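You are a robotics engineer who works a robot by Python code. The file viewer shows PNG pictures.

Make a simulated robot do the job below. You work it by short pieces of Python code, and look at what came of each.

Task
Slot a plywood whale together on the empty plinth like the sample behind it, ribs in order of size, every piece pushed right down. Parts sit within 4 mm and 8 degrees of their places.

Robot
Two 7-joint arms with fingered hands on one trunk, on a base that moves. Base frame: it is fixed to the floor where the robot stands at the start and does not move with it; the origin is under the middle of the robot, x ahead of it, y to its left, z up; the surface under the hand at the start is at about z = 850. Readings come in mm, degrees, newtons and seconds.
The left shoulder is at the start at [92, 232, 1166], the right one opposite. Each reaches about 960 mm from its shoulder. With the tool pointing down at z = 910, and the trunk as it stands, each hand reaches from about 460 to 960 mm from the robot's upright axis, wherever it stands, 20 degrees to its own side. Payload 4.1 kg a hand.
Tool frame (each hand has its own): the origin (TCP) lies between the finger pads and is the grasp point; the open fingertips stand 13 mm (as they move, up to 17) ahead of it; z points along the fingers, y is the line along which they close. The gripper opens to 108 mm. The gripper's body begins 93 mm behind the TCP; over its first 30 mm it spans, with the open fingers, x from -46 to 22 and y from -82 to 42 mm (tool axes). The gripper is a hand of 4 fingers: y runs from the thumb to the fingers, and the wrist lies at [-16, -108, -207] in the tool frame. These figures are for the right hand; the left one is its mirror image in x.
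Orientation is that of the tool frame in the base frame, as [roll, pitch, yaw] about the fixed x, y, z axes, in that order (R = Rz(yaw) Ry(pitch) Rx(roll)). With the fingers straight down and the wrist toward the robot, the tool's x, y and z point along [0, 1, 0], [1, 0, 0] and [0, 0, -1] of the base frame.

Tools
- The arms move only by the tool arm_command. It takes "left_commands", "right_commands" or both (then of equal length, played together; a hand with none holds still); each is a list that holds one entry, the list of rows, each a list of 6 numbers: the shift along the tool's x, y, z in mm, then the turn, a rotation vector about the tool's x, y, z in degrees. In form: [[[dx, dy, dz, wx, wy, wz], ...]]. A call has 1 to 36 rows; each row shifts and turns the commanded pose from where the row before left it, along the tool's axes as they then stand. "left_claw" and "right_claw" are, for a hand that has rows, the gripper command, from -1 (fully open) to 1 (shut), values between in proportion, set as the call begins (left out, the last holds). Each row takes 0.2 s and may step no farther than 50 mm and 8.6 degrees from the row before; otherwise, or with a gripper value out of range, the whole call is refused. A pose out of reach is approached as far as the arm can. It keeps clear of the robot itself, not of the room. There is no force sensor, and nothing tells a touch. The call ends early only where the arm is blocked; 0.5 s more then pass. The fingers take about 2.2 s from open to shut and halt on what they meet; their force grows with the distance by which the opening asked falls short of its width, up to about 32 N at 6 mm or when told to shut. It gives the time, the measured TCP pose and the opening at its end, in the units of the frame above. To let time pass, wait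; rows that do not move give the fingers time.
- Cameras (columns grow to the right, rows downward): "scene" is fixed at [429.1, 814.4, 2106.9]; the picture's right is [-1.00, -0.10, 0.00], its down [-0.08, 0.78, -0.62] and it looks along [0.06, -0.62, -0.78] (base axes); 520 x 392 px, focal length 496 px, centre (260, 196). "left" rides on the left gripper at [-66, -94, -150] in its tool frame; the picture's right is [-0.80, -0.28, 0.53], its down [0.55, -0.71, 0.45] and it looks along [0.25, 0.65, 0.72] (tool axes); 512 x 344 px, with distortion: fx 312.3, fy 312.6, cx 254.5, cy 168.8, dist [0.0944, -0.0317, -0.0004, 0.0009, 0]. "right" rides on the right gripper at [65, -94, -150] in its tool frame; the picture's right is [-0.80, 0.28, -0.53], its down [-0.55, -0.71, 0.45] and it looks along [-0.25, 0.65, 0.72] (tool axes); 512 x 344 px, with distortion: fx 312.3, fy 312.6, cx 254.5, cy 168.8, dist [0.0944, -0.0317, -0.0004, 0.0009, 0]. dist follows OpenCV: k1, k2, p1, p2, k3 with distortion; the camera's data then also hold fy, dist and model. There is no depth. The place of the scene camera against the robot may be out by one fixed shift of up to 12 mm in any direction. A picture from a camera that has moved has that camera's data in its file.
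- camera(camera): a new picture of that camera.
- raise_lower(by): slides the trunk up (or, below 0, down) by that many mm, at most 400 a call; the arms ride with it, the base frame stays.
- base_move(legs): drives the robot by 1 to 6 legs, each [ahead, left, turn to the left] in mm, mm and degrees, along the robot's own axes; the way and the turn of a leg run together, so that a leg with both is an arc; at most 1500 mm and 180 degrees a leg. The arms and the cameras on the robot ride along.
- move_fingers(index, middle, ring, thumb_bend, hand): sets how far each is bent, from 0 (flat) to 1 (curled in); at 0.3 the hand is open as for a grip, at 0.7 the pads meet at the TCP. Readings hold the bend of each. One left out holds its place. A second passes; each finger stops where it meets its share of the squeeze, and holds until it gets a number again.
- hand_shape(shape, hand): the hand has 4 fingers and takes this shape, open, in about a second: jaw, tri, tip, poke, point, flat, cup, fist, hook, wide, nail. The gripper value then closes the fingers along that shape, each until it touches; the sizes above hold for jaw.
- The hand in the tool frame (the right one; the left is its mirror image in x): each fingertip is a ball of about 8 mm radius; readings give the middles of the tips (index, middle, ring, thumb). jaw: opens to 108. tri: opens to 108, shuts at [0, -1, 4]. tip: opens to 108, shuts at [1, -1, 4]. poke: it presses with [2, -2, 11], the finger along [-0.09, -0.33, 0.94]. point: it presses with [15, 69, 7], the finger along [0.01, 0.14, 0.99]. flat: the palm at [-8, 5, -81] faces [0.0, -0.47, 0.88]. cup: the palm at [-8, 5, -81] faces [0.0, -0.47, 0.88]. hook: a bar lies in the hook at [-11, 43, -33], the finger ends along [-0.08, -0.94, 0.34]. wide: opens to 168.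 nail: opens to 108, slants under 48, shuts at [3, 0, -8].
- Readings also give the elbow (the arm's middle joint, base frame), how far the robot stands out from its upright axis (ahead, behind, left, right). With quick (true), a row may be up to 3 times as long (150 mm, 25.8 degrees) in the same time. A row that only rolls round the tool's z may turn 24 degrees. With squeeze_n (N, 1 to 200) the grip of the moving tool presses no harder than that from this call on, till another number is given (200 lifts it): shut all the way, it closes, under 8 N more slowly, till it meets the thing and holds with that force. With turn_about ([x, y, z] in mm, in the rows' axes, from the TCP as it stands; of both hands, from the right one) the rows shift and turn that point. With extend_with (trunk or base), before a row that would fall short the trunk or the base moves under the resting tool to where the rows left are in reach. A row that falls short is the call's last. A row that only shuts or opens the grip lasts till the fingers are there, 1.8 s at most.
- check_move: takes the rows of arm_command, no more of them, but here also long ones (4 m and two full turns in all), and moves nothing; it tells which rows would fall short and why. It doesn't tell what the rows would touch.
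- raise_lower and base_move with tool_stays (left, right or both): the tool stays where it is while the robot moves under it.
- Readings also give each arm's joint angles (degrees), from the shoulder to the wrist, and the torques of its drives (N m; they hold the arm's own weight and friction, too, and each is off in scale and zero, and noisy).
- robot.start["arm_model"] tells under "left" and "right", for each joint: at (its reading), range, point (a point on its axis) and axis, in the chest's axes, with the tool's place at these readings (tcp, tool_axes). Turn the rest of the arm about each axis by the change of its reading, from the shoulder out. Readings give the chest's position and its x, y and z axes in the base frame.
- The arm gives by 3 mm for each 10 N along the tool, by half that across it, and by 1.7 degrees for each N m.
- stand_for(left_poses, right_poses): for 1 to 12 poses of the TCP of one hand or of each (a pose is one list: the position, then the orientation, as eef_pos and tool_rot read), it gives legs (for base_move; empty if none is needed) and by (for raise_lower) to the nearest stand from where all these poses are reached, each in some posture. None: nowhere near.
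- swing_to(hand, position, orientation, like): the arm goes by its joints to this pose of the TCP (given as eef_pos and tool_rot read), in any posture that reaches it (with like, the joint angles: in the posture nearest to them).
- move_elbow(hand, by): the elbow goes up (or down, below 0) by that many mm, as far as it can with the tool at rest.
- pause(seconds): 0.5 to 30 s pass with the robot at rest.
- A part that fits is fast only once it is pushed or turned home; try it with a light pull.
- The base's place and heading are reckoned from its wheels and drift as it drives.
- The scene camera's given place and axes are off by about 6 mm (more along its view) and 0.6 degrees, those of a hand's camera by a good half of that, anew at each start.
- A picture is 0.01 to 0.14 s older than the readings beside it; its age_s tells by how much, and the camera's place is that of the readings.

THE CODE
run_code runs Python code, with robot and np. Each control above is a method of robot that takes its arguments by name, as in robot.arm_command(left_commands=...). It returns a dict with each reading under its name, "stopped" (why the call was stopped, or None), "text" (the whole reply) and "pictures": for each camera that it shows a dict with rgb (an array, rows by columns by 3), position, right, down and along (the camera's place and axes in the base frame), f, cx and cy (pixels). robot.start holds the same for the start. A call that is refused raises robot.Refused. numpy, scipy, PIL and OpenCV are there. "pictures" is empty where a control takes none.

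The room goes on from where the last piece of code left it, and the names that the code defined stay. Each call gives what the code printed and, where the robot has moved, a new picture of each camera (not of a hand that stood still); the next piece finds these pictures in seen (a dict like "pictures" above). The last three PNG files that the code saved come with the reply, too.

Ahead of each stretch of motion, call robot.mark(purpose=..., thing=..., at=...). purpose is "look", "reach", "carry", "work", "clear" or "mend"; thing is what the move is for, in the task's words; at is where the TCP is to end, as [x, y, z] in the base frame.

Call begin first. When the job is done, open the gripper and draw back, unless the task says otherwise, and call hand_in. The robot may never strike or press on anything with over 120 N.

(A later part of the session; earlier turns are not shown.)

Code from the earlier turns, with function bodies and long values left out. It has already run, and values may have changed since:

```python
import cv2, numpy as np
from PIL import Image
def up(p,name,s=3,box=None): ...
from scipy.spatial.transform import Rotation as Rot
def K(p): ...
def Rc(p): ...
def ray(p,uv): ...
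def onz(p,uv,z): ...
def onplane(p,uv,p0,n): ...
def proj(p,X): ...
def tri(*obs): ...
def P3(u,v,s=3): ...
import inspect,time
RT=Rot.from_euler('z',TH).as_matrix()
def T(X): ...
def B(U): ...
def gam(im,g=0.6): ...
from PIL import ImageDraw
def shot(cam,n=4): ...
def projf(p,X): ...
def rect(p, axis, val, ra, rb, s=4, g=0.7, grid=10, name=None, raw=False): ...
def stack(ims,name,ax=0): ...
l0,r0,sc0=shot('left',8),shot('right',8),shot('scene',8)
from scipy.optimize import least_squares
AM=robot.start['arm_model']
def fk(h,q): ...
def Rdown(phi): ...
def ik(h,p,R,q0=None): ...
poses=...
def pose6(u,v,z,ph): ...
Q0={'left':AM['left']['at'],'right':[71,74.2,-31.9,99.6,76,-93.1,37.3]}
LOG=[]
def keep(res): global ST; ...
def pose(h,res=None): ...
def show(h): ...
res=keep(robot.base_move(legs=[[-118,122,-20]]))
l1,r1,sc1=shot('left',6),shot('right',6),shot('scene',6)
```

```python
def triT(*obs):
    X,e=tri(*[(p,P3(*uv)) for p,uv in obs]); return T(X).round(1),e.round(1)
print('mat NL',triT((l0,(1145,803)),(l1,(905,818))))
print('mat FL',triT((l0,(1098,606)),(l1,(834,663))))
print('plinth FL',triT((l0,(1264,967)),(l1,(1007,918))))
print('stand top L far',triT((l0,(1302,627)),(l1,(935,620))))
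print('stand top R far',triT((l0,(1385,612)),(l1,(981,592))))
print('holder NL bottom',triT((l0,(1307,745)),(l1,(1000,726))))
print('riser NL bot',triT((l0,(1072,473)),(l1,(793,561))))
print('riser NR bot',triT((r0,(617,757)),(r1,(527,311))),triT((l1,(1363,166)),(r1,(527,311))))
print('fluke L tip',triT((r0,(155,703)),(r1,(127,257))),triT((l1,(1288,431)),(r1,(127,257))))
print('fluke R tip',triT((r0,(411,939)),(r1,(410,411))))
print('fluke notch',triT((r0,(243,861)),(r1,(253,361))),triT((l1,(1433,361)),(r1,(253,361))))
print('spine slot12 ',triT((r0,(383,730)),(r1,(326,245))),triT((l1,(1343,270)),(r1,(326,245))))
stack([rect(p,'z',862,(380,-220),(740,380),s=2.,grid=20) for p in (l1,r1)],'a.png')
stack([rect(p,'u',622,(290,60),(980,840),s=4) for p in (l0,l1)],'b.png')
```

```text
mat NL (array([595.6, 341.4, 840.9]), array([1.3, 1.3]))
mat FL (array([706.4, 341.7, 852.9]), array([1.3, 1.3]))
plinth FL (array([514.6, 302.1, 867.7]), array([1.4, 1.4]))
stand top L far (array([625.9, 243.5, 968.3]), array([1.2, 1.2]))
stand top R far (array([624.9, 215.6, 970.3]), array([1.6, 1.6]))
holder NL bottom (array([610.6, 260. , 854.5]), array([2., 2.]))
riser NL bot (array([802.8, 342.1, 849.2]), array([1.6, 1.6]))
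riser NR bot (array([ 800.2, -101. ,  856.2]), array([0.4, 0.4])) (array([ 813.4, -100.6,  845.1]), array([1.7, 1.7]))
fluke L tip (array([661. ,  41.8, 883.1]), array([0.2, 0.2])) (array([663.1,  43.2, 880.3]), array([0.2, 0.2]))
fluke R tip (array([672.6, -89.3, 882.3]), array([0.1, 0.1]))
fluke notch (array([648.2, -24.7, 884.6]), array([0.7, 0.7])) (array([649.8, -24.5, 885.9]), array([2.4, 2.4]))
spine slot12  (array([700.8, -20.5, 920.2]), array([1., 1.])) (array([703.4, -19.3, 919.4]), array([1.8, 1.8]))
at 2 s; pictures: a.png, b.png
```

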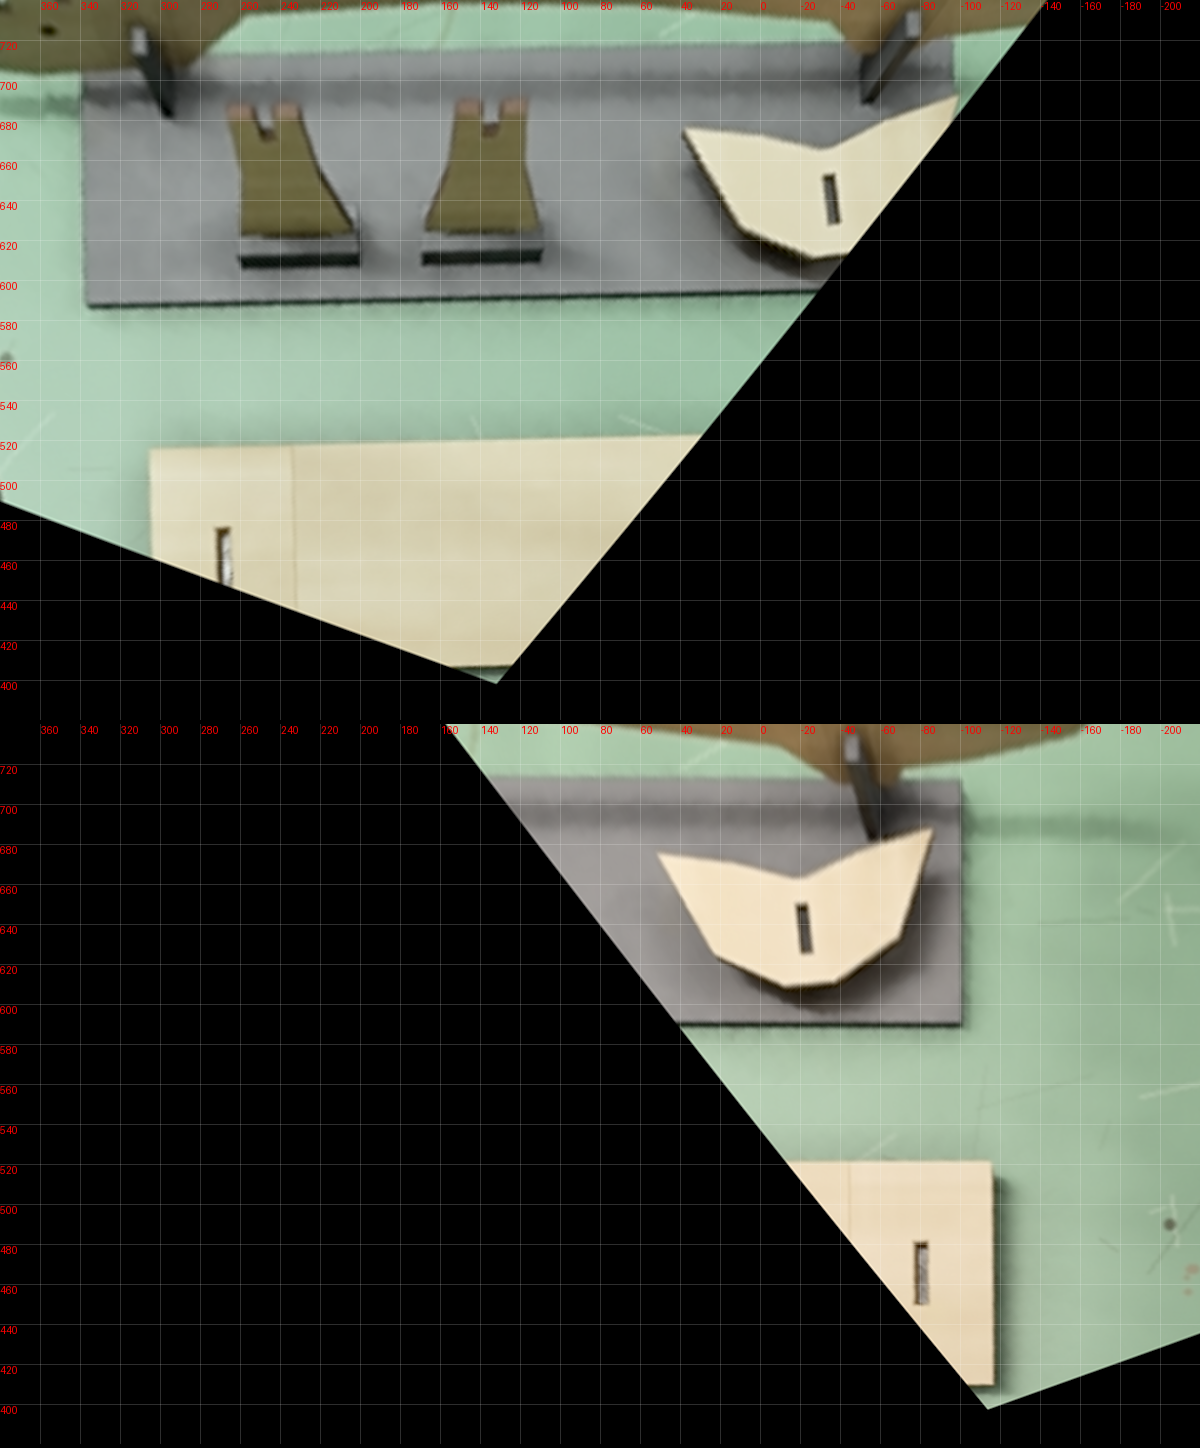

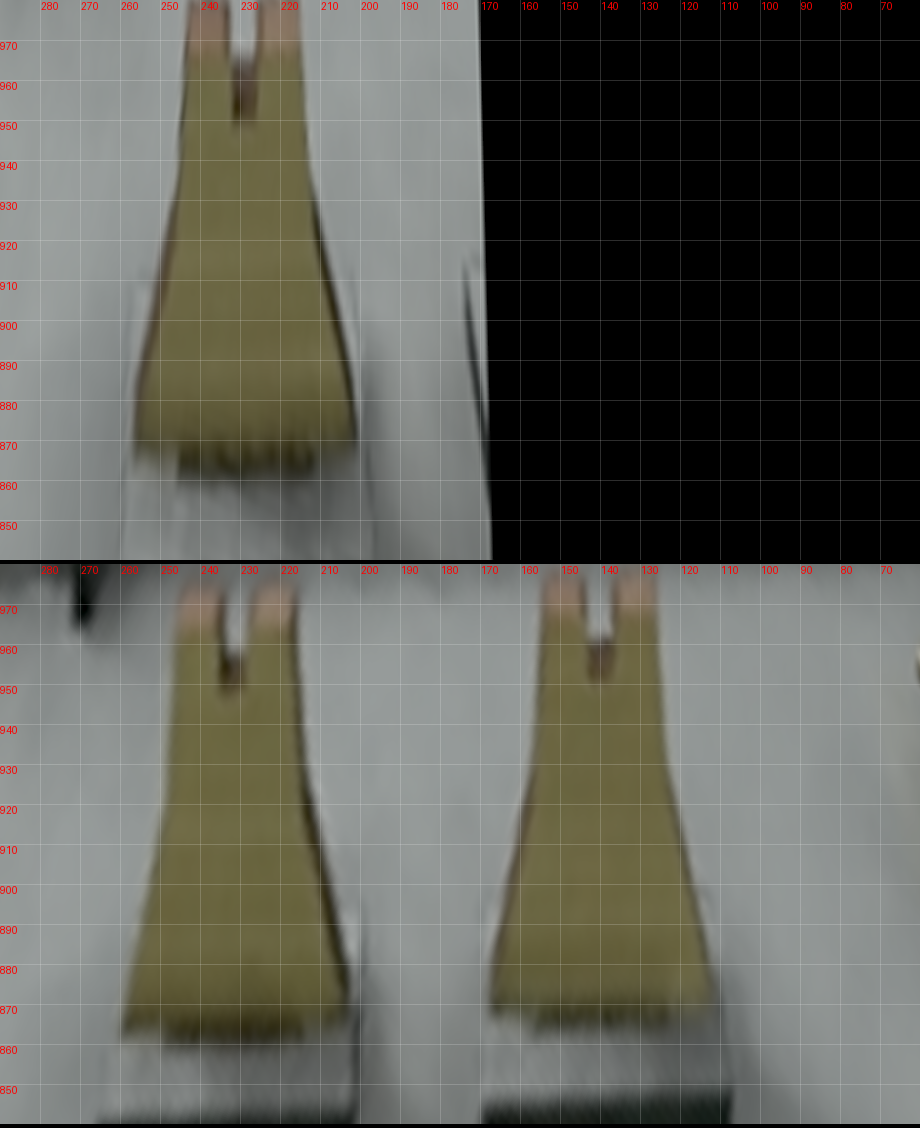

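```python
def RTool(phi,tilt=None):
    R=RT@Rdown(phi)
    if tilt is not None: R=RT@Rot.from_rotvec(np.radians(tilt)).as_matrix()@Rdown(phi)
    return R
def W(u,v,z,phi=0,tilt=None): return (B([u,v,z]),RTool(phi,tilt))
def dense(start,wps,blend=25):
    P=[start]+list(wps); pts=[]
    from scipy.spatial.transform import Slerp
    def lerp(a,b,t):
        return (a[0]+(b[0]-a[0])*t, a[1]@Rot.from_rotvec(Rot.from_matrix(a[1].T@b[1]).as_rotvec()*t).as_matrix())
    cur=P[0]
    for i in range(1,len(P)):
        if i<len(P)-1:
            L1=np.linalg.norm(P[i][0]-P[i-1][0]);L2=np.linalg.norm(P[i+1][0]-P[i][0])
            bl=blend[i-1] if hasattr(blend,'__len__') else blend
            a=lerp(P[i],P[i-1],min(.5,bl/max(L1,1e-6)));b=lerp(P[i],P[i+1],min(.5,bl/max(L2,1e-6)))
            pts+=[lerp(cur,a,t) for t in np.linspace(0,1,40)]
            pts+=[lerp(lerp(a,P[i],t),lerp(P[i],b,t),t) for t in np.linspace(0,1,20)]
            cur=b
        else: pts+=[lerp(cur,P[i],t) for t in np.linspace(0,1,40)]
    return pts,lerp
def plan(start,wps,step=40,astep=7.5,blend=25,n=None,ease=True):
    pts,lerp=dense(start,wps,blend)
    c=[0]
    for a,b in zip(pts[:-1],pts[1:]):
        c.append(c[-1]+max(np.linalg.norm(b[0]-a[0])/step,np.degrees(Rot.from_matrix(a[1].T@b[1]).magnitude())/astep)+1e-9)
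    c=np.array(c);tot=c[-1]
    def wts(n):
        w=np.ones(n)
        if ease and n>=4: w[0]=.45;w[-1]=.3;w[-2]=.7
        if ease and n>=6: w[1]=.8
        return w
    if n is None:
        n=1
        while wts(n).sum()<tot-1e-6: n+=1
    s=np.cumsum(wts(n));s=s/s[-1]*tot
    out=[]
    for x in s:
        i=min(max(np.searchsorted(c,x),1),len(c)-1); out.append(lerp(pts[i-1],pts[i],(x-c[i-1])/(c[i]-c[i-1])))
    return out
def torows(start,ps):
    rows=[];p,R=start
    for q,Q in ps:
        rows.append(np.r_[R.T@(q-p),np.degrees(Rot.from_matrix(R.T@Q).as_rotvec())].round(4).tolist());p,R=q,Q
    return rows
CMD={h:pose(h) for h in('left','right')}
def claw(w): return float(np.clip(1-2*w/108,-1,1))
def go(left=None,right=None,lw=None,rw=None,sync=True,hold=0,check=False,quiet=False,sq=None,**kw):
    todo={h:w for h,w in(('left',left),('right',right)) if w is not None}
    st={h:(pose(h) if sync else CMD[h]) for h in todo}
    n=kw.pop('n',None) or max(len(plan(st[h],w,**kw)) if len(w) else 1 for h,w in todo.items())
    a={}
    for h,w in todo.items():
        ps=plan(st[h],w,n=n,**kw) if len(w) else [st[h]]*n
        a[h+'_commands']=[torows(st[h],ps)+[[0.]*6]*hold]
        if not check and len(w): CMD[h]=ps[-1]
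    if check: 
        print(robot.check_move(**a)['text']); return
    if lw is not None: a['left_claw']=claw(lw)
    if rw is not None: a['right_claw']=claw(rw)
    if sq is not None: a['squeeze_n']=sq
    res=keep(robot.arm_command(**a))
    if not quiet or res.get('stopped'):
        for h in todo: show(h)
    return res
V={}
def view(name,cam,n=5):
    p=shot(cam,n);p['cam']=cam;p['st']=LOG[-1]
    if cam!='scene': p['tool']=pose(cam)
    V[name]=p;return p
for nm,p,c in(('l1',l1,'left'),('r1',r1,'right')):
    p['cam']=c;p['tool']=pose(c);p['st']=LOG[-1];V[nm]=p
for nm,p,c in(('l0',l0,'left'),('r0',r0,'right')):
    p['cam']=c;p['tool']=pose(c,robot.start);p['st']=robot.start;V[nm]=p
for nm,p in V.items():
    t,R=p['tool'];print(nm,R.T@(p['position']-t),np.round(Rc(p)@R,4).tolist())
robot.mark(purpose='reach',thing='head stand',at=B([624,232,944]).tolist())
res=keep(robot.hand_shape(shape='tri',hand='left')); print(res['left_fingertips'],res['left_bend'])
go(left=[W(560,232,1090)],lw=42)
print(ST['left_fingertips'],ST['left_bend'],ST['chest position'])
view('l2','left');up(gam(V['l2']['rgb'],.8),'a.png',3)
```

```text
l1 [ -64.2  -93.8 -151. ] [[-0.7979, -0.2839, 0.5319], [0.5494, -0.7055, 0.4477], [0.2481, 0.6494, 0.7189]]
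r1 [  64.5  -94.1 -148.6] [[-0.7982, 0.2829, -0.5317], [-0.5492, -0.7045, 0.4496], [-0.2474, 0.651, 0.7176]]
l0 [ -64.   -93.2 -150.3] [[-0.7974, -0.2828, 0.5331], [0.5492, -0.7062, 0.4467], [0.2502, 0.649, 0.7185]]
r0 [  64.3  -93.7 -148.4] [[-0.7969, 0.2837, -0.5334], [-0.5507, -0.7042, 0.4483], [-0.2485, 0.6509, 0.7173]]
[[-10.6, 60.9, 3.8], [10.3, 62.0, 4.1], [26.7, -7.6, -57.1], [7.8, -60.7, 1.6]] [0.3, 0.3, 0.93, 0.31]
left T [560.04, 232.25, 1093.9] phi -0.10 zaxis [-0.0017, 0.0017, -1.0] w 42.2 q [83.9, 53.3, -60.2, 109.5, 63.6, -88.7, 71.9] stop None
[[-8.9, 29.1, 3.7], [9.0, 27.5, 4.3], [27.3, -8.2, -58.8], [2.0, -29.3, 3.3]] [0.54, 0.55, 0.95, 0.54] [-87.6, 139.9, 1144.4]
at 6 s; pictures: scene, left, a.png
```

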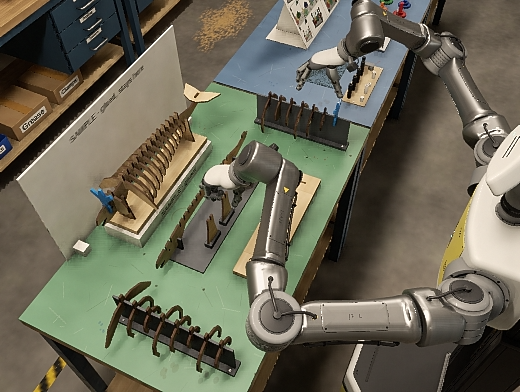

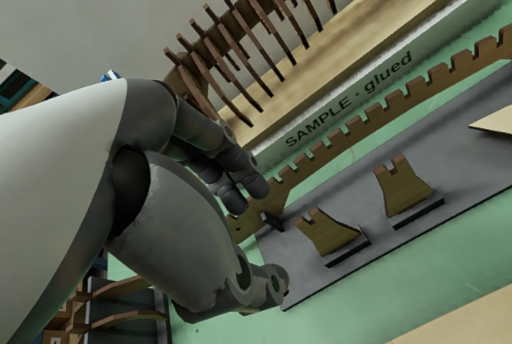

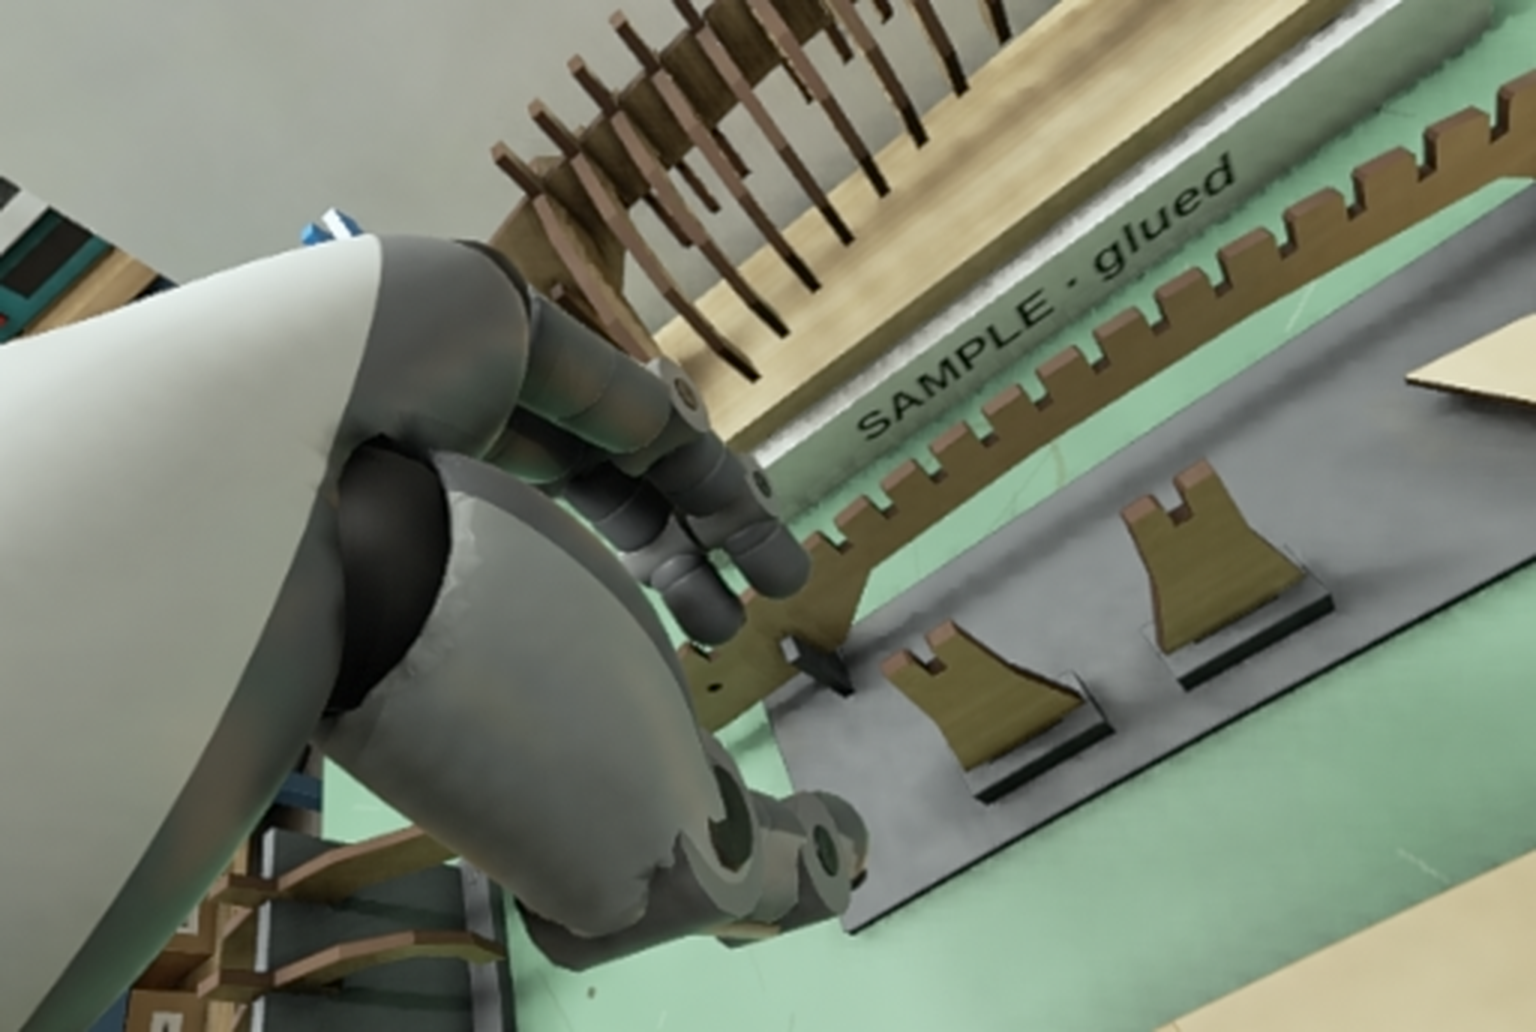

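```python
def chestpose():
    A=np.array(ST['chest axes']); return np.array(ST['chest position']),A
print(ST['chest axes'])
Rb=Rot.from_euler('z',ST['robot x, y, heading'][2],degrees=True).as_matrix()
def ikT(h,w,q0=None):
    return ik(h,Rb.T@(w[0]-np.array(ST['chest position'])),Rb.T@w[1],q0 if q0 is not None else ST[h+'_joint angles'])
tg=W(500,-70,1150)
q,e,mg=ikT('right',tg,[84,55,-60,110,64,-89,72]);print(q,e,mg)
robot.mark(purpose='reach',thing='tail stand',at=tg[0].tolist())
try:
    res=keep(robot.swing_to(hand='right',position=tg[0].tolist(),orientation=[180,0,70],like=q.tolist()))
    show('right');show('left');print(res['time'],res['chest position'])
    view('r2','right');up(gam(V['r2']['rgb'],.8),'a.png',3)
except robot.Refused as ex: print(ex)
```

```text
[[0.9386, -0.345, -0.0044], [0.345, 0.9386, 0.0007], [0.0038, -0.0022, 1.0]]
[109.7  69.1 -87.5 119.6  79.6 -72.6  77.5] 0.0009375285903841101 24.442850184756807
right T [500.02, -69.79, 1150.5] phi 0.10 zaxis [0.0017, -0.0017, -1.0] w 108.0 q [109.4, 69.2, -85.6, 119.9, 79.8, -73.9, 77.4] stop None
left T [560.12, 233.77, 1092.8] phi -0.10 zaxis [-0.0017, 0.0, -1.0] w 42.2 q [84.0, 53.3, -60.2, 109.5, 63.7, -88.8, 71.9] stop None
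11.4 [-88.4, 140.2, 1142.3]
at 11 s; pictures: scene, right, a.png
```

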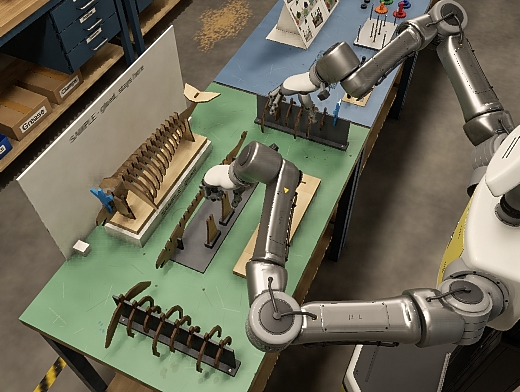

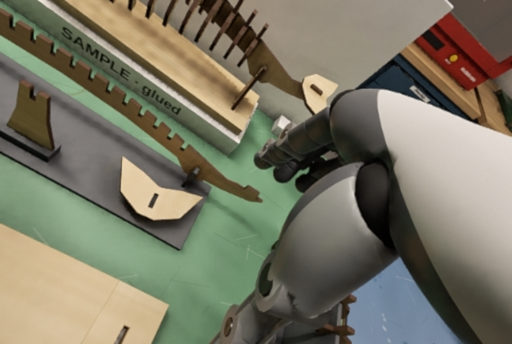

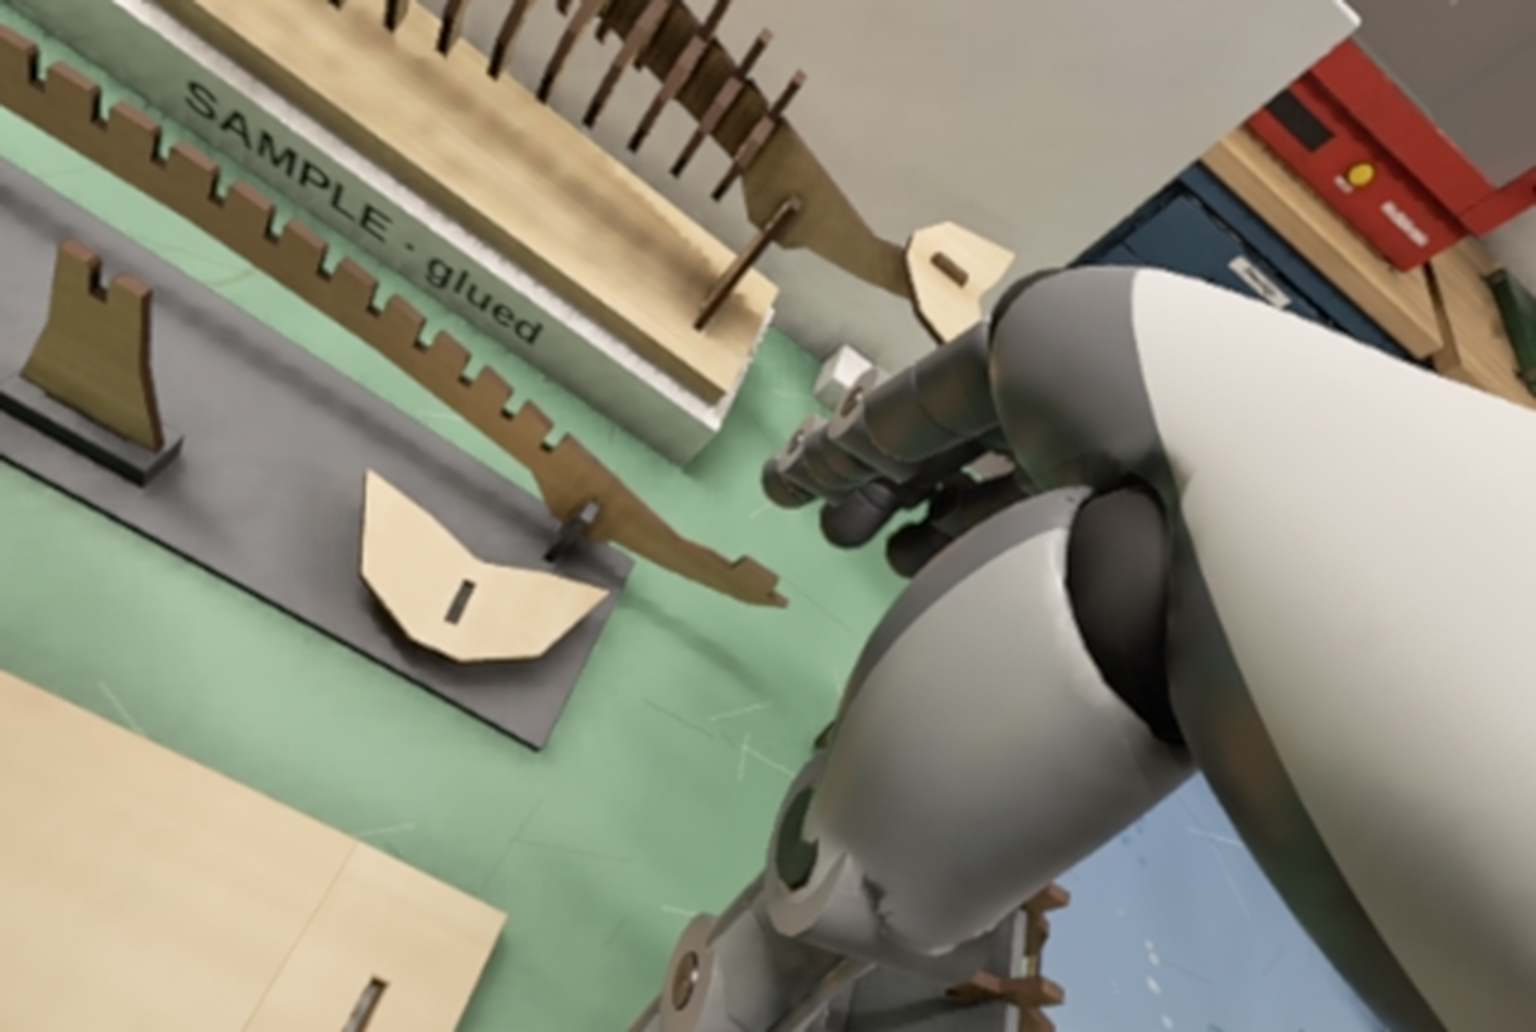

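```python
src='''
import numpy as np, cv2
from scipy.spatial.transform import Rotation as Rot
from scipy.ndimage import map_coordinates
from scipy.spatial import cKDTree
KD=dict(f=312.3,fy=312.6,cx=254.5,cy=168.8,dist=np.array([0.0944,-0.0317,-0.0004,0.0009,0]))
def rv(w): return cv2.Rodrigues(np.radians(np.array(w,float)))[0]
def pj(cam,X):
    # cam=(o,R rows right,down,along) in table frame
    c=(X-cam[0])@cam[1].T; z=np.maximum(c[...,2],1); x=c[...,0]/z;y=c[...,1]/z
    r2=np.minimum(x*x+y*y,2.);k1,k2,p1,p2,_=KD['dist'];f=1+k1*r2+k2*r2*r2
    return np.stack([312.3*(x*f+2*p1*x*y+p2*(r2+2*x*x))+254.5,312.6*(y*f+p1*(r2+2*y*y)+2*p2*x*y)+168.8],-1)
def inpoly(P,q):
    x,y=q[:,0:1],q[:,1:2];a=P;b=np.roll(P,-1,0)
    with np.errstate(all='ignore'):
        c=((a[:,1]>y)!=(b[:,1]>y))&(x<(b[:,0]-a[:,0])*(y-a[:,1])/(b[:,1]-a[:,1])+a[:,0])
    return c.sum(1)%2==1
class Pr:
    def __init__(s,poly,th,R,t,use=True,skip=(),hole=False,sides='tbv'):
        s.P=np.array(poly,float);s.th=th;s.R=np.array(R,float);s.t=np.array(t,float);s.use=use;s.skip=skip;s.hole=hole;s.sides=sides
    def verts(s):
        n=len(s.P);L=np.r_[np.c_[s.P,np.full(n,s.th/2)],np.c_[s.P,np.full(n,-s.th/2)]];return L@s.R.T+s.t
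    def edges(s):
        n=len(s.P);E=[]
        for i in range(n):
            if i in s.skip: continue
            j=(i+1)%n
            if 't' in s.sides: E.append((i,j))
            if 'b' in s.sides: E.append((n+i,n+j))
            if 'v' in s.sides:
                a=s.P[i]-s.P[i-1];b=s.P[j]-s.P[i]
                if a@b<0.8*np.linalg.norm(a)*np.linalg.norm(b): E.append((i,n+i))
        return E
    def blocks(s,o,X):
        if s.hole: return np.zeros(len(X),bool)
        ol=(o-s.t)@s.R;Xl=(X-s.t)@s.R;d=ol-Xl;d/=np.linalg.norm(d,axis=1)[:,None];Xl=Xl+d*0.25
        dz=np.where(np.abs(d[:,2])<1e-6,1e-6,d[:,2])
        t1=(s.th/2-Xl[:,2])/dz;t2=(-s.th/2-Xl[:,2])/dz
        lo=np.maximum(np.minimum(t1,t2),0);hi=np.minimum(np.maximum(t1,t2),np.linalg.norm(ol-Xl,axis=1));ok=np.where(hi>lo)[0]
        out=np.zeros(len(X),bool)
        if not len(ok): return out
        A=Xl[ok,:2]+d[ok,:2]*lo[ok,None];Bq=Xl[ok,:2]+d[ok,:2]*hi[ok,None]
        mn=s.P.min(0);mx=s.P.max(0);k=(np.maximum(A,Bq)>=mn).all(1)&(np.minimum(A,Bq)<=mx).all(1)
        ok,A,Bq=ok[k],A[k],Bq[k]
        if not len(ok): return out
        r=inpoly(s.P,(A+Bq)/2)
        a=s.P[None];e=(np.roll(s.P,-1,0)-s.P)[None];D=(Bq-A)[:,None];w=a-A[:,None]
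        cr=lambda p,q:p[...,0]*q[...,1]-p[...,1]*q[...,0]
        with np.errstate(all='ignore'):
            den=cr(D,e);tt=cr(w,e)/den;ss=cr(w,D)/den
        r|=((tt>=0)&(tt<=1)&(ss>=0)&(ss<=1)).any(1)
        out[ok]=r;return out
def allverts(M): return np.concatenate([m.verts() for m in M.values()])
def sample(M,cam,mask=None,sp=2.5,only=None,near=2.2):
    I=[];J=[];S=[];N=[];U=[];off=0;Vv=allverts(M);uvV=pj(cam,Vv)
    for k,m in M.items():
        for i,j in m.edges():
            L=np.linalg.norm(uvV[off+i]-uvV[off+j]);n=int(np.clip(L/sp,1,250))
            s=(np.arange(n)+.5)/n
            use=m.use and (only is None or any(k.startswith(o) for o in only))
            I+=[off+i]*n;J+=[off+j]*n;S+=list(s);N+=[k]*n;U+=list((np.minimum(s,1-s)*L>1.1)&use)
        off+=2*len(m.P)
    I,J,S,N,U=map(np.array,(I,J,S,N,U))
    X=Vv[I]+(Vv[J]-Vv[I])*S[:,None];uv=pj(cam,X);c=(X-cam[0])@cam[1].T
    ok=(c[:,2]>30)&(uv[:,0]>3)&(uv[:,0]<508)&(uv[:,1]>3)&(uv[:,1]<340)&(np.hypot(c[:,0],c[:,1])<1.2*c[:,2])
    I,J,S,N,U,X,uv=[a[ok] for a in(I,J,S,N,U,X,uv)]
    ok=np.ones(len(X),bool)
    if mask is not None: ok&=~mask[uv[:,1].round().astype(int),uv[:,0].round().astype(int)]
    for m in M.values():
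        w=np.where(ok)[0]
        if len(w): ok[w]&=~m.blocks(cam[0],X[w])
    I,J,S,N,U,X,uv=[a[ok] for a in(I,J,S,N,U,X,uv)]
    e=Vv[J]-Vv[I];e/=np.linalg.norm(e,axis=1)[:,None]+1e-9
    t=pj(cam,X+e*.2)-uv;t/=np.linalg.norm(t,axis=1)[:,None]+1e-9;n=np.c_[-t[:,1],t[:,0]]
    room=np.full(len(X),20.)
    if len(X)>1:
        tr=cKDTree(uv);pr=tr.query_pairs(9,output_type='ndarray');a,b=pr.T;k=(I[a]!=I[b])|(J[a]!=J[b]);a,b=a[k],b[k]
        for p,q in((a,b),(b,a)):
            d=uv[q]-uv[p];dn=np.abs((d*n[p]).sum(1));k=(np.abs((d*t[p]).sum(1))<sp*.6)&(np.abs((t[p]*t[q]).sum(1))>.75)&(dn>.35)
            np.minimum.at(room,p[k],dn[k])
    return dict(I=I,J=J,S=S,N=N,U=U&(room>near),uv=uv,n=n,t=t,room=room)
def measure(img,sm,rng,thr=4.):
    k=sm['U'];o={a:b[k] for a,b in sm.items()}
    if not k.any(): o['m']=o['uv'];o['w']=np.zeros(0);return o
    xs=np.arange(-rng-1,rng+1.01,.25);pr=0
    for dt in(-.8,0,.8):
        q=o['uv'][:,None]+o['n'][:,None]*xs[None,:,None]+o['t'][:,None]*dt
        pr=pr+cv2.remap(img,q[...,0].astype(np.float32),q[...,1].astype(np.float32),cv2.INTER_CUBIC,borderMode=cv2.BORDER_REPLICATE)/3
    g=np.linalg.norm(pr[:,5:]-pr[:,:-5],axis=2)/1.25;x=(xs[5:]+xs[:-5])/2
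    lm=np.zeros_like(g,bool);lm[:,1:-1]=(g[:,1:-1]>=g[:,:-2])&(g[:,1:-1]>g[:,2:])
    rr=np.minimum(rng,np.maximum(o['room']*.5,1.) if rng<3 else rng)*np.ones(len(g))
    sc=np.where(lm&(np.abs(x)[None]<=rr[:,None]),np.sqrt(g)*np.exp(-.5*(x[None]/rng)**2),0)
    b=np.clip(sc.argmax(1),1,len(x)-2);i=np.arange(len(b));g0,g1,g2=g[i,b-1],g[i,b],g[i,b+1]
    d=x[b]+.25*np.clip(.5*(g0-g2)/(g0-2*g1+g2-1e-9),-1,1)
    ok=(sc.max(1)>0)&(g1>thr)
    o['m']=o['uv']+o['n']*d[:,None];o['w']=np.clip(g1/15,0,1)
    return {a:b[ok] for a,b in o.items()}
def resid(Vv,cam,o):
    X=Vv[o['I']]+(Vv[o['J']]-Vv[o['I']])*o['S'][:,None]
    return ((pj(cam,X)-o['m'])*o['n']).sum(1)
'''
open('ef.py','w').write(src); exec(src)
# nominal mounts
def nomcam(p):
    return T(p['position']),Rot.from_matrix(Rc(p)@RT).as_matrix()
PALM=np.array([(0,335),(370,225),(490,235),(545,290),(540,440),(620,540),(715,720),(770,800),(765,930),(570,985),(310,790),(40,1032),(0,1032)])/3.
def hmask(p,extra=None):
    h=p['cam'];m=np.zeros((344,512),np.uint8);P=PALM.copy()
    if h=='right': P=np.array([(1536,395),(1140,258),(1040,260),(980,320),(1000,480),(900,570),(820,720),(755,870),(790,950),(950,995),(1200,810),(1410,1032),(1536,1032)])/3.
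    cv2.fillPoly(m,[P.astype(np.int32)],1)
    t,R=p['tool'];tips=np.array(p['st'][h+'_fingertips']);uv=projf(p,tips@R.T+t)
    kn=[(165,110),(150,125),(140,140),(235,285)] if h=='left' else [(345,120),(360,135),(365,150),(275,295)]
    for i in range(4):
        if not np.isfinite(uv[i]).all(): continue
        mid=projf(p,(tips[i]+[0,12 if i<3 else -14,-28])@R.T+t)
        cv2.polylines(m,[np.array([kn[i],mid,uv[i]]).astype(np.int32)],False,1,46 if i==3 else 38)
    return m>0
def prep(p):
    p['img']=np.ascontiguousarray(np.array(p['rgb'],np.float32));p['mask']=hmask(p);p['nom']=nomcam(p);return p
for p in V.values(): prep(p)
def box(u0,u1,v0,v1,z0,z1,R=np.eye(3),t=np.zeros(3),**k):
    return Pr([(u0,v0),(u1,v0),(u1,v1),(u0,v1)],z1-z0,R,np.array(t)+R@[0,0,(z0+z1)/2],**k)
RU=np.array([[0,0,1],[1,0,0],[0,1,0.]])  # local a->v, b->z, c->u
def standpoly(g): return [(g['st_wb'],0),(g['st_wm'],g['st_hm']),(g['st_wt'],g['st_h']),(g['st_s']+g['st_c'],g['st_h']),(g['st_s'],g['st_h']-g['st_c']*1.5),(g['st_s'],g['st_h']-g['st_d']),(-g['st_s'],g['st_h']-g['st_d']),(-g['st_s'],g['st_h']-g['st_c']*1.5),(-g['st_s']-g['st_c'],g['st_h']),(-g['st_wt'],g['st_h']),(-g['st_wm'],g['st_hm']),(-g['st_wb'],0),(-g['st_ten'],0),(-g['st_ten'],-g['st_tl']),(g['st_ten'],-g['st_tl']),(g['st_ten'],0)]
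G=dict(zt=850,pl_u=464,pl_v=94,pl_a=0.3,pl_w=56,pl_l=211,pl_z=862,pl_su=0,pl_s1=175,pl_s2=-174,pl_sw=3.3,pl_sl=16,
 mt_u=653,mt_v=120,mt_a=0.3,mt_w=63,mt_l=220,mt_z=853,
 ri_u=868,ri_v=121,ri_a=0.3,ri_w=65,ri_l=221,ri_z=890,sp_z=902,
 st_wb=28,st_wm=17,st_hm=62,st_wt=14,st_h=100,st_s=3,st_c=.7,st_d=18,st_ten=15,st_tl=10,th=5,
 s1_u=624.5,s1_v=232,s1_z=866,s1_a=0,s1_tu=0,s2_u=624.5,s2_v=141,s2_z=866,s2_a=0,s2_tu=0,ho_w=11,ho_l=30,ho_z=865,ho_u=-29,ho_1=112,ho_2=21)
for h in 'lr':
    for i in range(6): G['c%s%d'%(h,i)]=0
for i in range(3): G['od%d'%i]=0
def static(g):
    M={}
    R=rv([0,0,g['pl_a']]);t=[g['pl_u'],g['pl_v'],0]
    M['pl']=box(-g['pl_w'],g['pl_w'],-g['pl_l'],g['pl_l'],g['zt'],g['pl_z'],R,t,sides='t')
    for k in'12': M['plslot'+k]=box(g['pl_su']-g['pl_sl'],g['pl_su']+g['pl_sl'],g['pl_s'+k]-g['pl_sw'],g['pl_s'+k]+g['pl_sw'],g['pl_z']-1,g['pl_z']+.05,R,t,hole=True,sides='t')
    R=rv([0,0,g['mt_a']]);t=[g['mt_u'],g['mt_v'],0]
    M['mt']=box(-g['mt_w'],g['mt_w'],-g['mt_l'],g['mt_l'],g['zt'],g['mt_z'],R,t)
    for k in'12': M['ho'+k]=box(g['ho_u']-g['ho_w'],g['ho_u']+g['ho_w'],g['ho_'+k]-g['ho_l'],g['ho_'+k]+g['ho_l'],g['mt_z'],g['ho_z'],R,t)
    R=rv([0,0,g['ri_a']]);t=[g['ri_u'],g['ri_v'],0]
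    M['ri']=box(-g['ri_w'],g['ri_w'],-g['ri_l'],g['ri_l'],g['zt'],g['ri_z'],R,t,skip=(1,))
    M['risp']=box(-g['pl_w'],g['pl_w'],-g['pl_l'],g['pl_l'],g['ri_z'],g['sp_z'],R,t,skip=(1,))
    return M
def model(g,name):
    M=static(g)
    for k in'12':
        s='s'+k;M['st'+k]=Pr(standpoly(g),g['th'],rv([0,g[s+'_tu'],g[s+'_a']])@RU,[g[s+'_u'],g[s+'_v'],g[s+'_z']])
    return M
def camof(g,name):
    p=V[name];o,R=p['nom'];h=p['cam'][0]
    c=[g['c%s%d'%(h,i)] for i in range(6)];d=[g.get(name+'_%d'%i,0) for i in range(6)]
    o=o+R.T@np.array(c[:3]);R=rv(c[3:]).T@R
    tcp=T(p['tool'][0]);Rd=rv(d[3:]);o=tcp+Rd@(o-tcp)+d[:3];R=R@Rd.T
    if name in('l0','r0'):
        Ro=rv([0,0,g['od2']]);o=Ro@o+[g['od0'],g['od1'],0];R=R@Ro.T
    return o,R
def overlay(name,g=None,M=None,s=3,box_=None,gm=.75,meas=False):
    g=g or G;p=V[name];M=M or model(g,name);sm=sample(M,camof(g,name),p['mask'],sp=6./s)
    b=box_ or (0,0,512,344)
    I=Image.fromarray(gam(p['rgb'][b[1]:b[3],b[0]:b[2]],gm)).resize((int((b[2]-b[0])*s),int((b[3]-b[1])*s)),Image.BICUBIC);d=ImageDraw.Draw(I)
    for (x,y),u in zip((sm['uv']-b[:2]+.5)*s-.5,sm['U']): d.rectangle([x-.5,y-.5,x+.5,y+.5],fill=(255,0,0) if u else (0,80,255))
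    return I
def fit(names,free,rngs=(5,3,2,1.5),g=None,only=None,verbose=True,vs=(.5,.08),mod=None,sp=2.5,thr=4.):
    # free: {param:(prior or None, sigma)}
    g=G if g is None else g; mod=mod or model
    free={k:(v if isinstance(v,tuple) else (g.get(k,0),v)) for k,v in free.items()}
    if vs:
        for n in names:
            for i in range(6): free[n+'_%d'%i]=(0,vs[0] if i<3 else vs[1])
    ks=list(free);pr=np.array([free[k][0] for k in ks],float);sg=np.array([free[k][1] for k in ks],float)
    for k in ks: g.setdefault(k,0.)
    for rng in rngs:
        O={n:measure(V[n]['img'],sample(mod(g,n),camof(g,n),V[n]['mask'],sp=sp,only=only),rng,thr) for n in names}
        for it in range(3):
            H=np.diag(1/sg**2);bv=(pr-np.array([g[k] for k in ks]))/sg**2;stat=[]
            for n in names:
                o=O[n]
                if not len(o['w']): stat.append('-');continue
                Vv=allverts(mod(g,n));cm=camof(g,n);r=resid(Vv,cm,o);J=np.zeros((len(r),len(ks)))
                for j,k in enumerate(ks):
                    pre=k.rsplit('_',1)[0]
                    iscam=(pre in V and k[-1].isdigit()) or k[:2] in('cl','cr','od')
                    if pre in V and pre!=n: continue
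                    g[k]+=1e-3
                    J[:,j]=(resid(Vv,camof(g,n),o)-r)/1e-3 if iscam else (resid(allverts(mod(g,n)),cm,o)-r)/1e-3
                    g[k]-=1e-3
                c=rng*.25;w=o['w']/(1+(r/c)**2)/(1.0**2)
                H+=J.T@(J*w[:,None]);bv-=J.T@(w*r);stat.append('%s:%d/%.2f'%(n,len(r),np.median(np.abs(r))))
            dx=np.linalg.solve(H,bv)
            for k,x in zip(ks,dx): g[k]+=x
    sd=np.sqrt(np.diag(np.linalg.inv(H)))
    if verbose:
        print(' '.join(stat));print(', '.join('%s=%.2f(%.2f)'%(k,g[k],s) for k,s in zip(ks,sd) if not(k.rsplit('_',1)[0] in V and k[-1].isdigit())))
        if vs: print({n:np.round([g[n+'_%d'%i] for i in range(6)],2).tolist() for n in names})
    return dict(zip(ks,sd))
stack([overlay(n,s=1.5) for n in('l0','l1','l2')],'a.png');stack([overlay(n,s=1.5) for n in('r0','r1','r2')],'b.png')
```

```text
at 11 s; pictures: a.png, b.png
```

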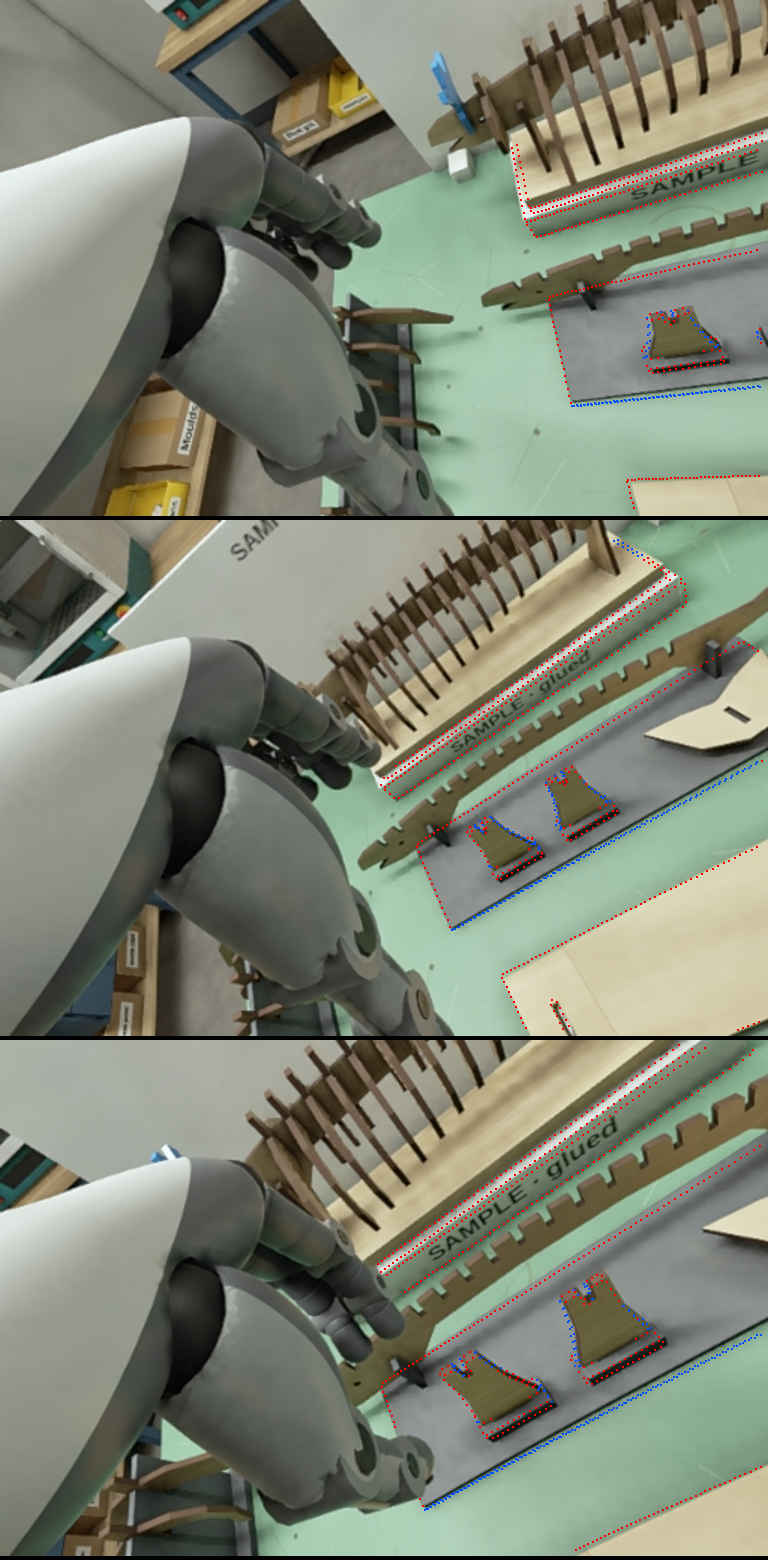

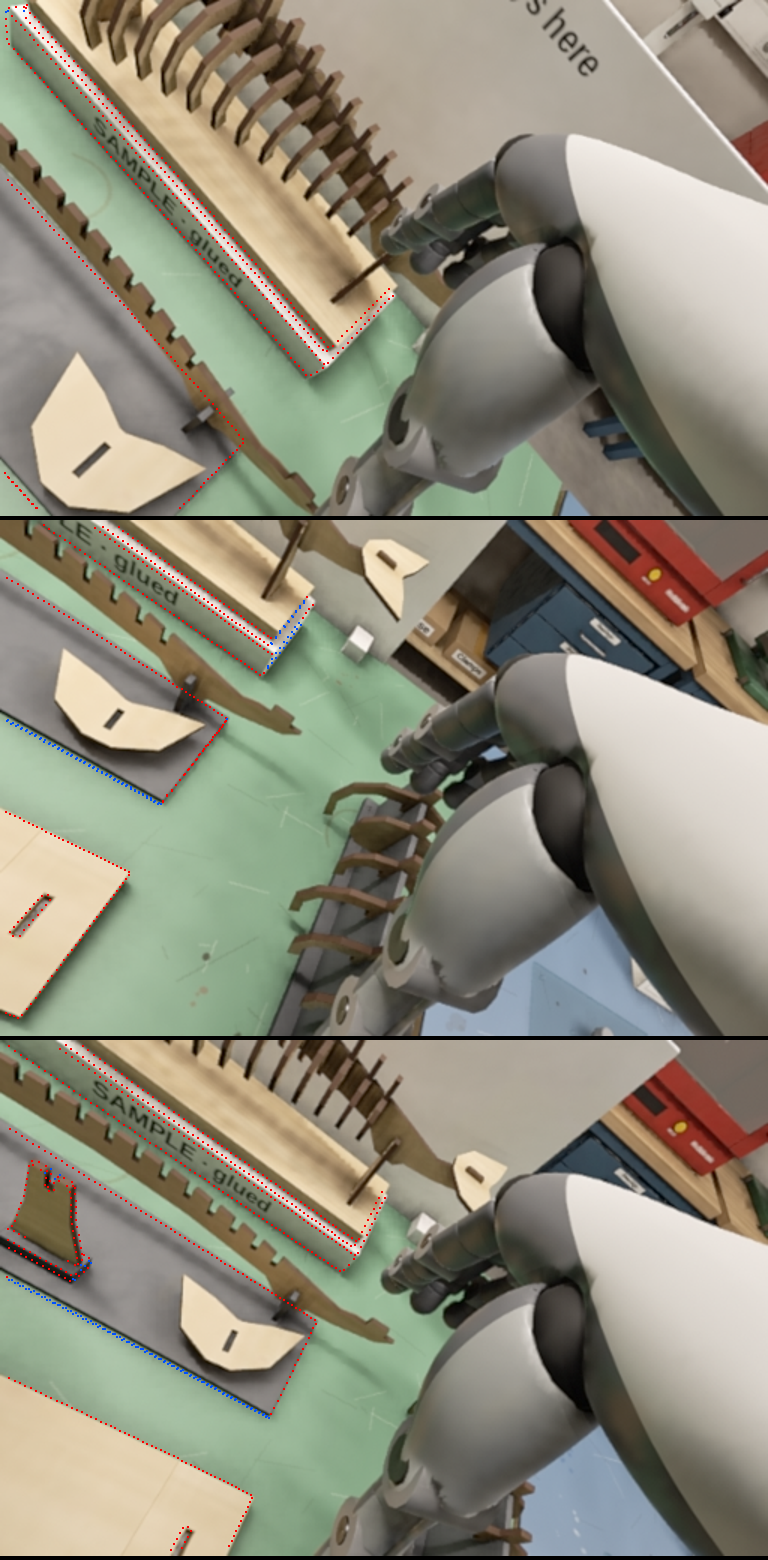

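```python
CAMF={**{'c%s%d'%(h,i):(0,2.5) for h in'lr' for i in range(3)},**{'c%s%d'%(h,i):(0,.4) for h in'lr' for i in range(3,6)}}
ODO=dict(od0=(0,4),od1=(0,4),od2=(0,.4))
def pf(pre,s=5,g=None): return {k:s for k in (g or G) if k.startswith(pre)}
names=['l0','l1','l2','r0','r1','r2']
fr={**CAMF,**ODO,**pf('pl_'),**pf('mt_'),**pf('ho_'),**pf('s1_',2),**pf('s2_',2),'zt':(850,2)}
t0=time.time();fit(names,fr,rngs=(5,4,3,2),only=['pl','mt','st','ho']);print(time.time()-t0)
def calp(name,g=None):
    o,R=camof(g or G,name);p=dict(V[name]);p['position']=B(o);Rb_=R@RT.T;p['right'],p['down'],p['along']=Rb_;return p
stack([rect(calp(n),'u',700,(410,130),(975,865),s=5) for n in('l0','l1','l2')],'a.png')
stack([rect(calp(n),'u',700,(120,-175),(975,865),s=5) for n in('r0','r2','l1')],'b.png')
```

```text
l0:474/0.14 l1:713/0.06 l2:798/0.07 r0:238/0.44 r1:458/0.06 r2:706/0.09
cl0=0.66(1.38), cl1=2.42(1.38), cl2=3.14(1.34), cr0=0.29(1.63), cr1=0.57(1.41), cr2=0.92(1.38), cl3=0.22(0.16), cl4=0.17(0.14), cl5=0.62(0.17), cr3=0.26(0.16), cr4=-0.01(0.17), cr5=-0.60(0.17), od0=1.45(0.79), od1=-1.40(1.28), od2=0.33(0.09), pl_u=462.86(1.21), pl_v=93.00(1.21), pl_a=0.87(0.20), pl_w=55.65(0.20), pl_l=212.38(0.59), pl_z=863.57(1.37), pl_su=-0.17(0.42), pl_s1=177.08(0.68), pl_s2=-176.86(0.55), pl_sw=3.52(0.17), pl_sl=15.64(0.41), mt_u=657.59(1.26), mt_v=121.35(1.19), mt_a=0.46(0.20), mt_w=62.74(0.19), mt_l=221.84(0.63), mt_z=850.87(1.17), ho_w=9.31(0.40), ho_l=29.89(0.22), ho_z=867.59(1.19), ho_u=-37.84(0.44), ho_1=110.49(0.51), ho_2=19.44(0.35), s1_u=625.41(1.40), s1_v=231.56(1.16), s1_z=866.85(1.41), s1_a=0.78(1.04), s1_tu=-2.01(0.66), s2_u=622.66(1.28), s2_v=140.77(1.10), s2_z=866.82(1.21), s2_a=-0.57(0.76), s2_tu=-0.03(0.43), zt=850.86(1.17)
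{'l0': [0.16, -0.29, -0.34, -0.03, 0.01, -0.08], 'l1': [-0.1, 0.04, 0.23, -0.0, -0.02, 0.03], 'l2': [0.05, 0.35, -0.04, 0.04, 0.0, 0.03], 'r0': [-0.14, 0.26, -0.07, -0.01, 0.02, 0.11], 'r1': [-0.08, -0.54, 0.25, -0.06, -0.03, -0.1], 'r2': [0.13, 0.22, -0.21, 0.05, 0.01, 0.01]}
5.721670627593994
at 11 s; pictures: a.png, b.png
```

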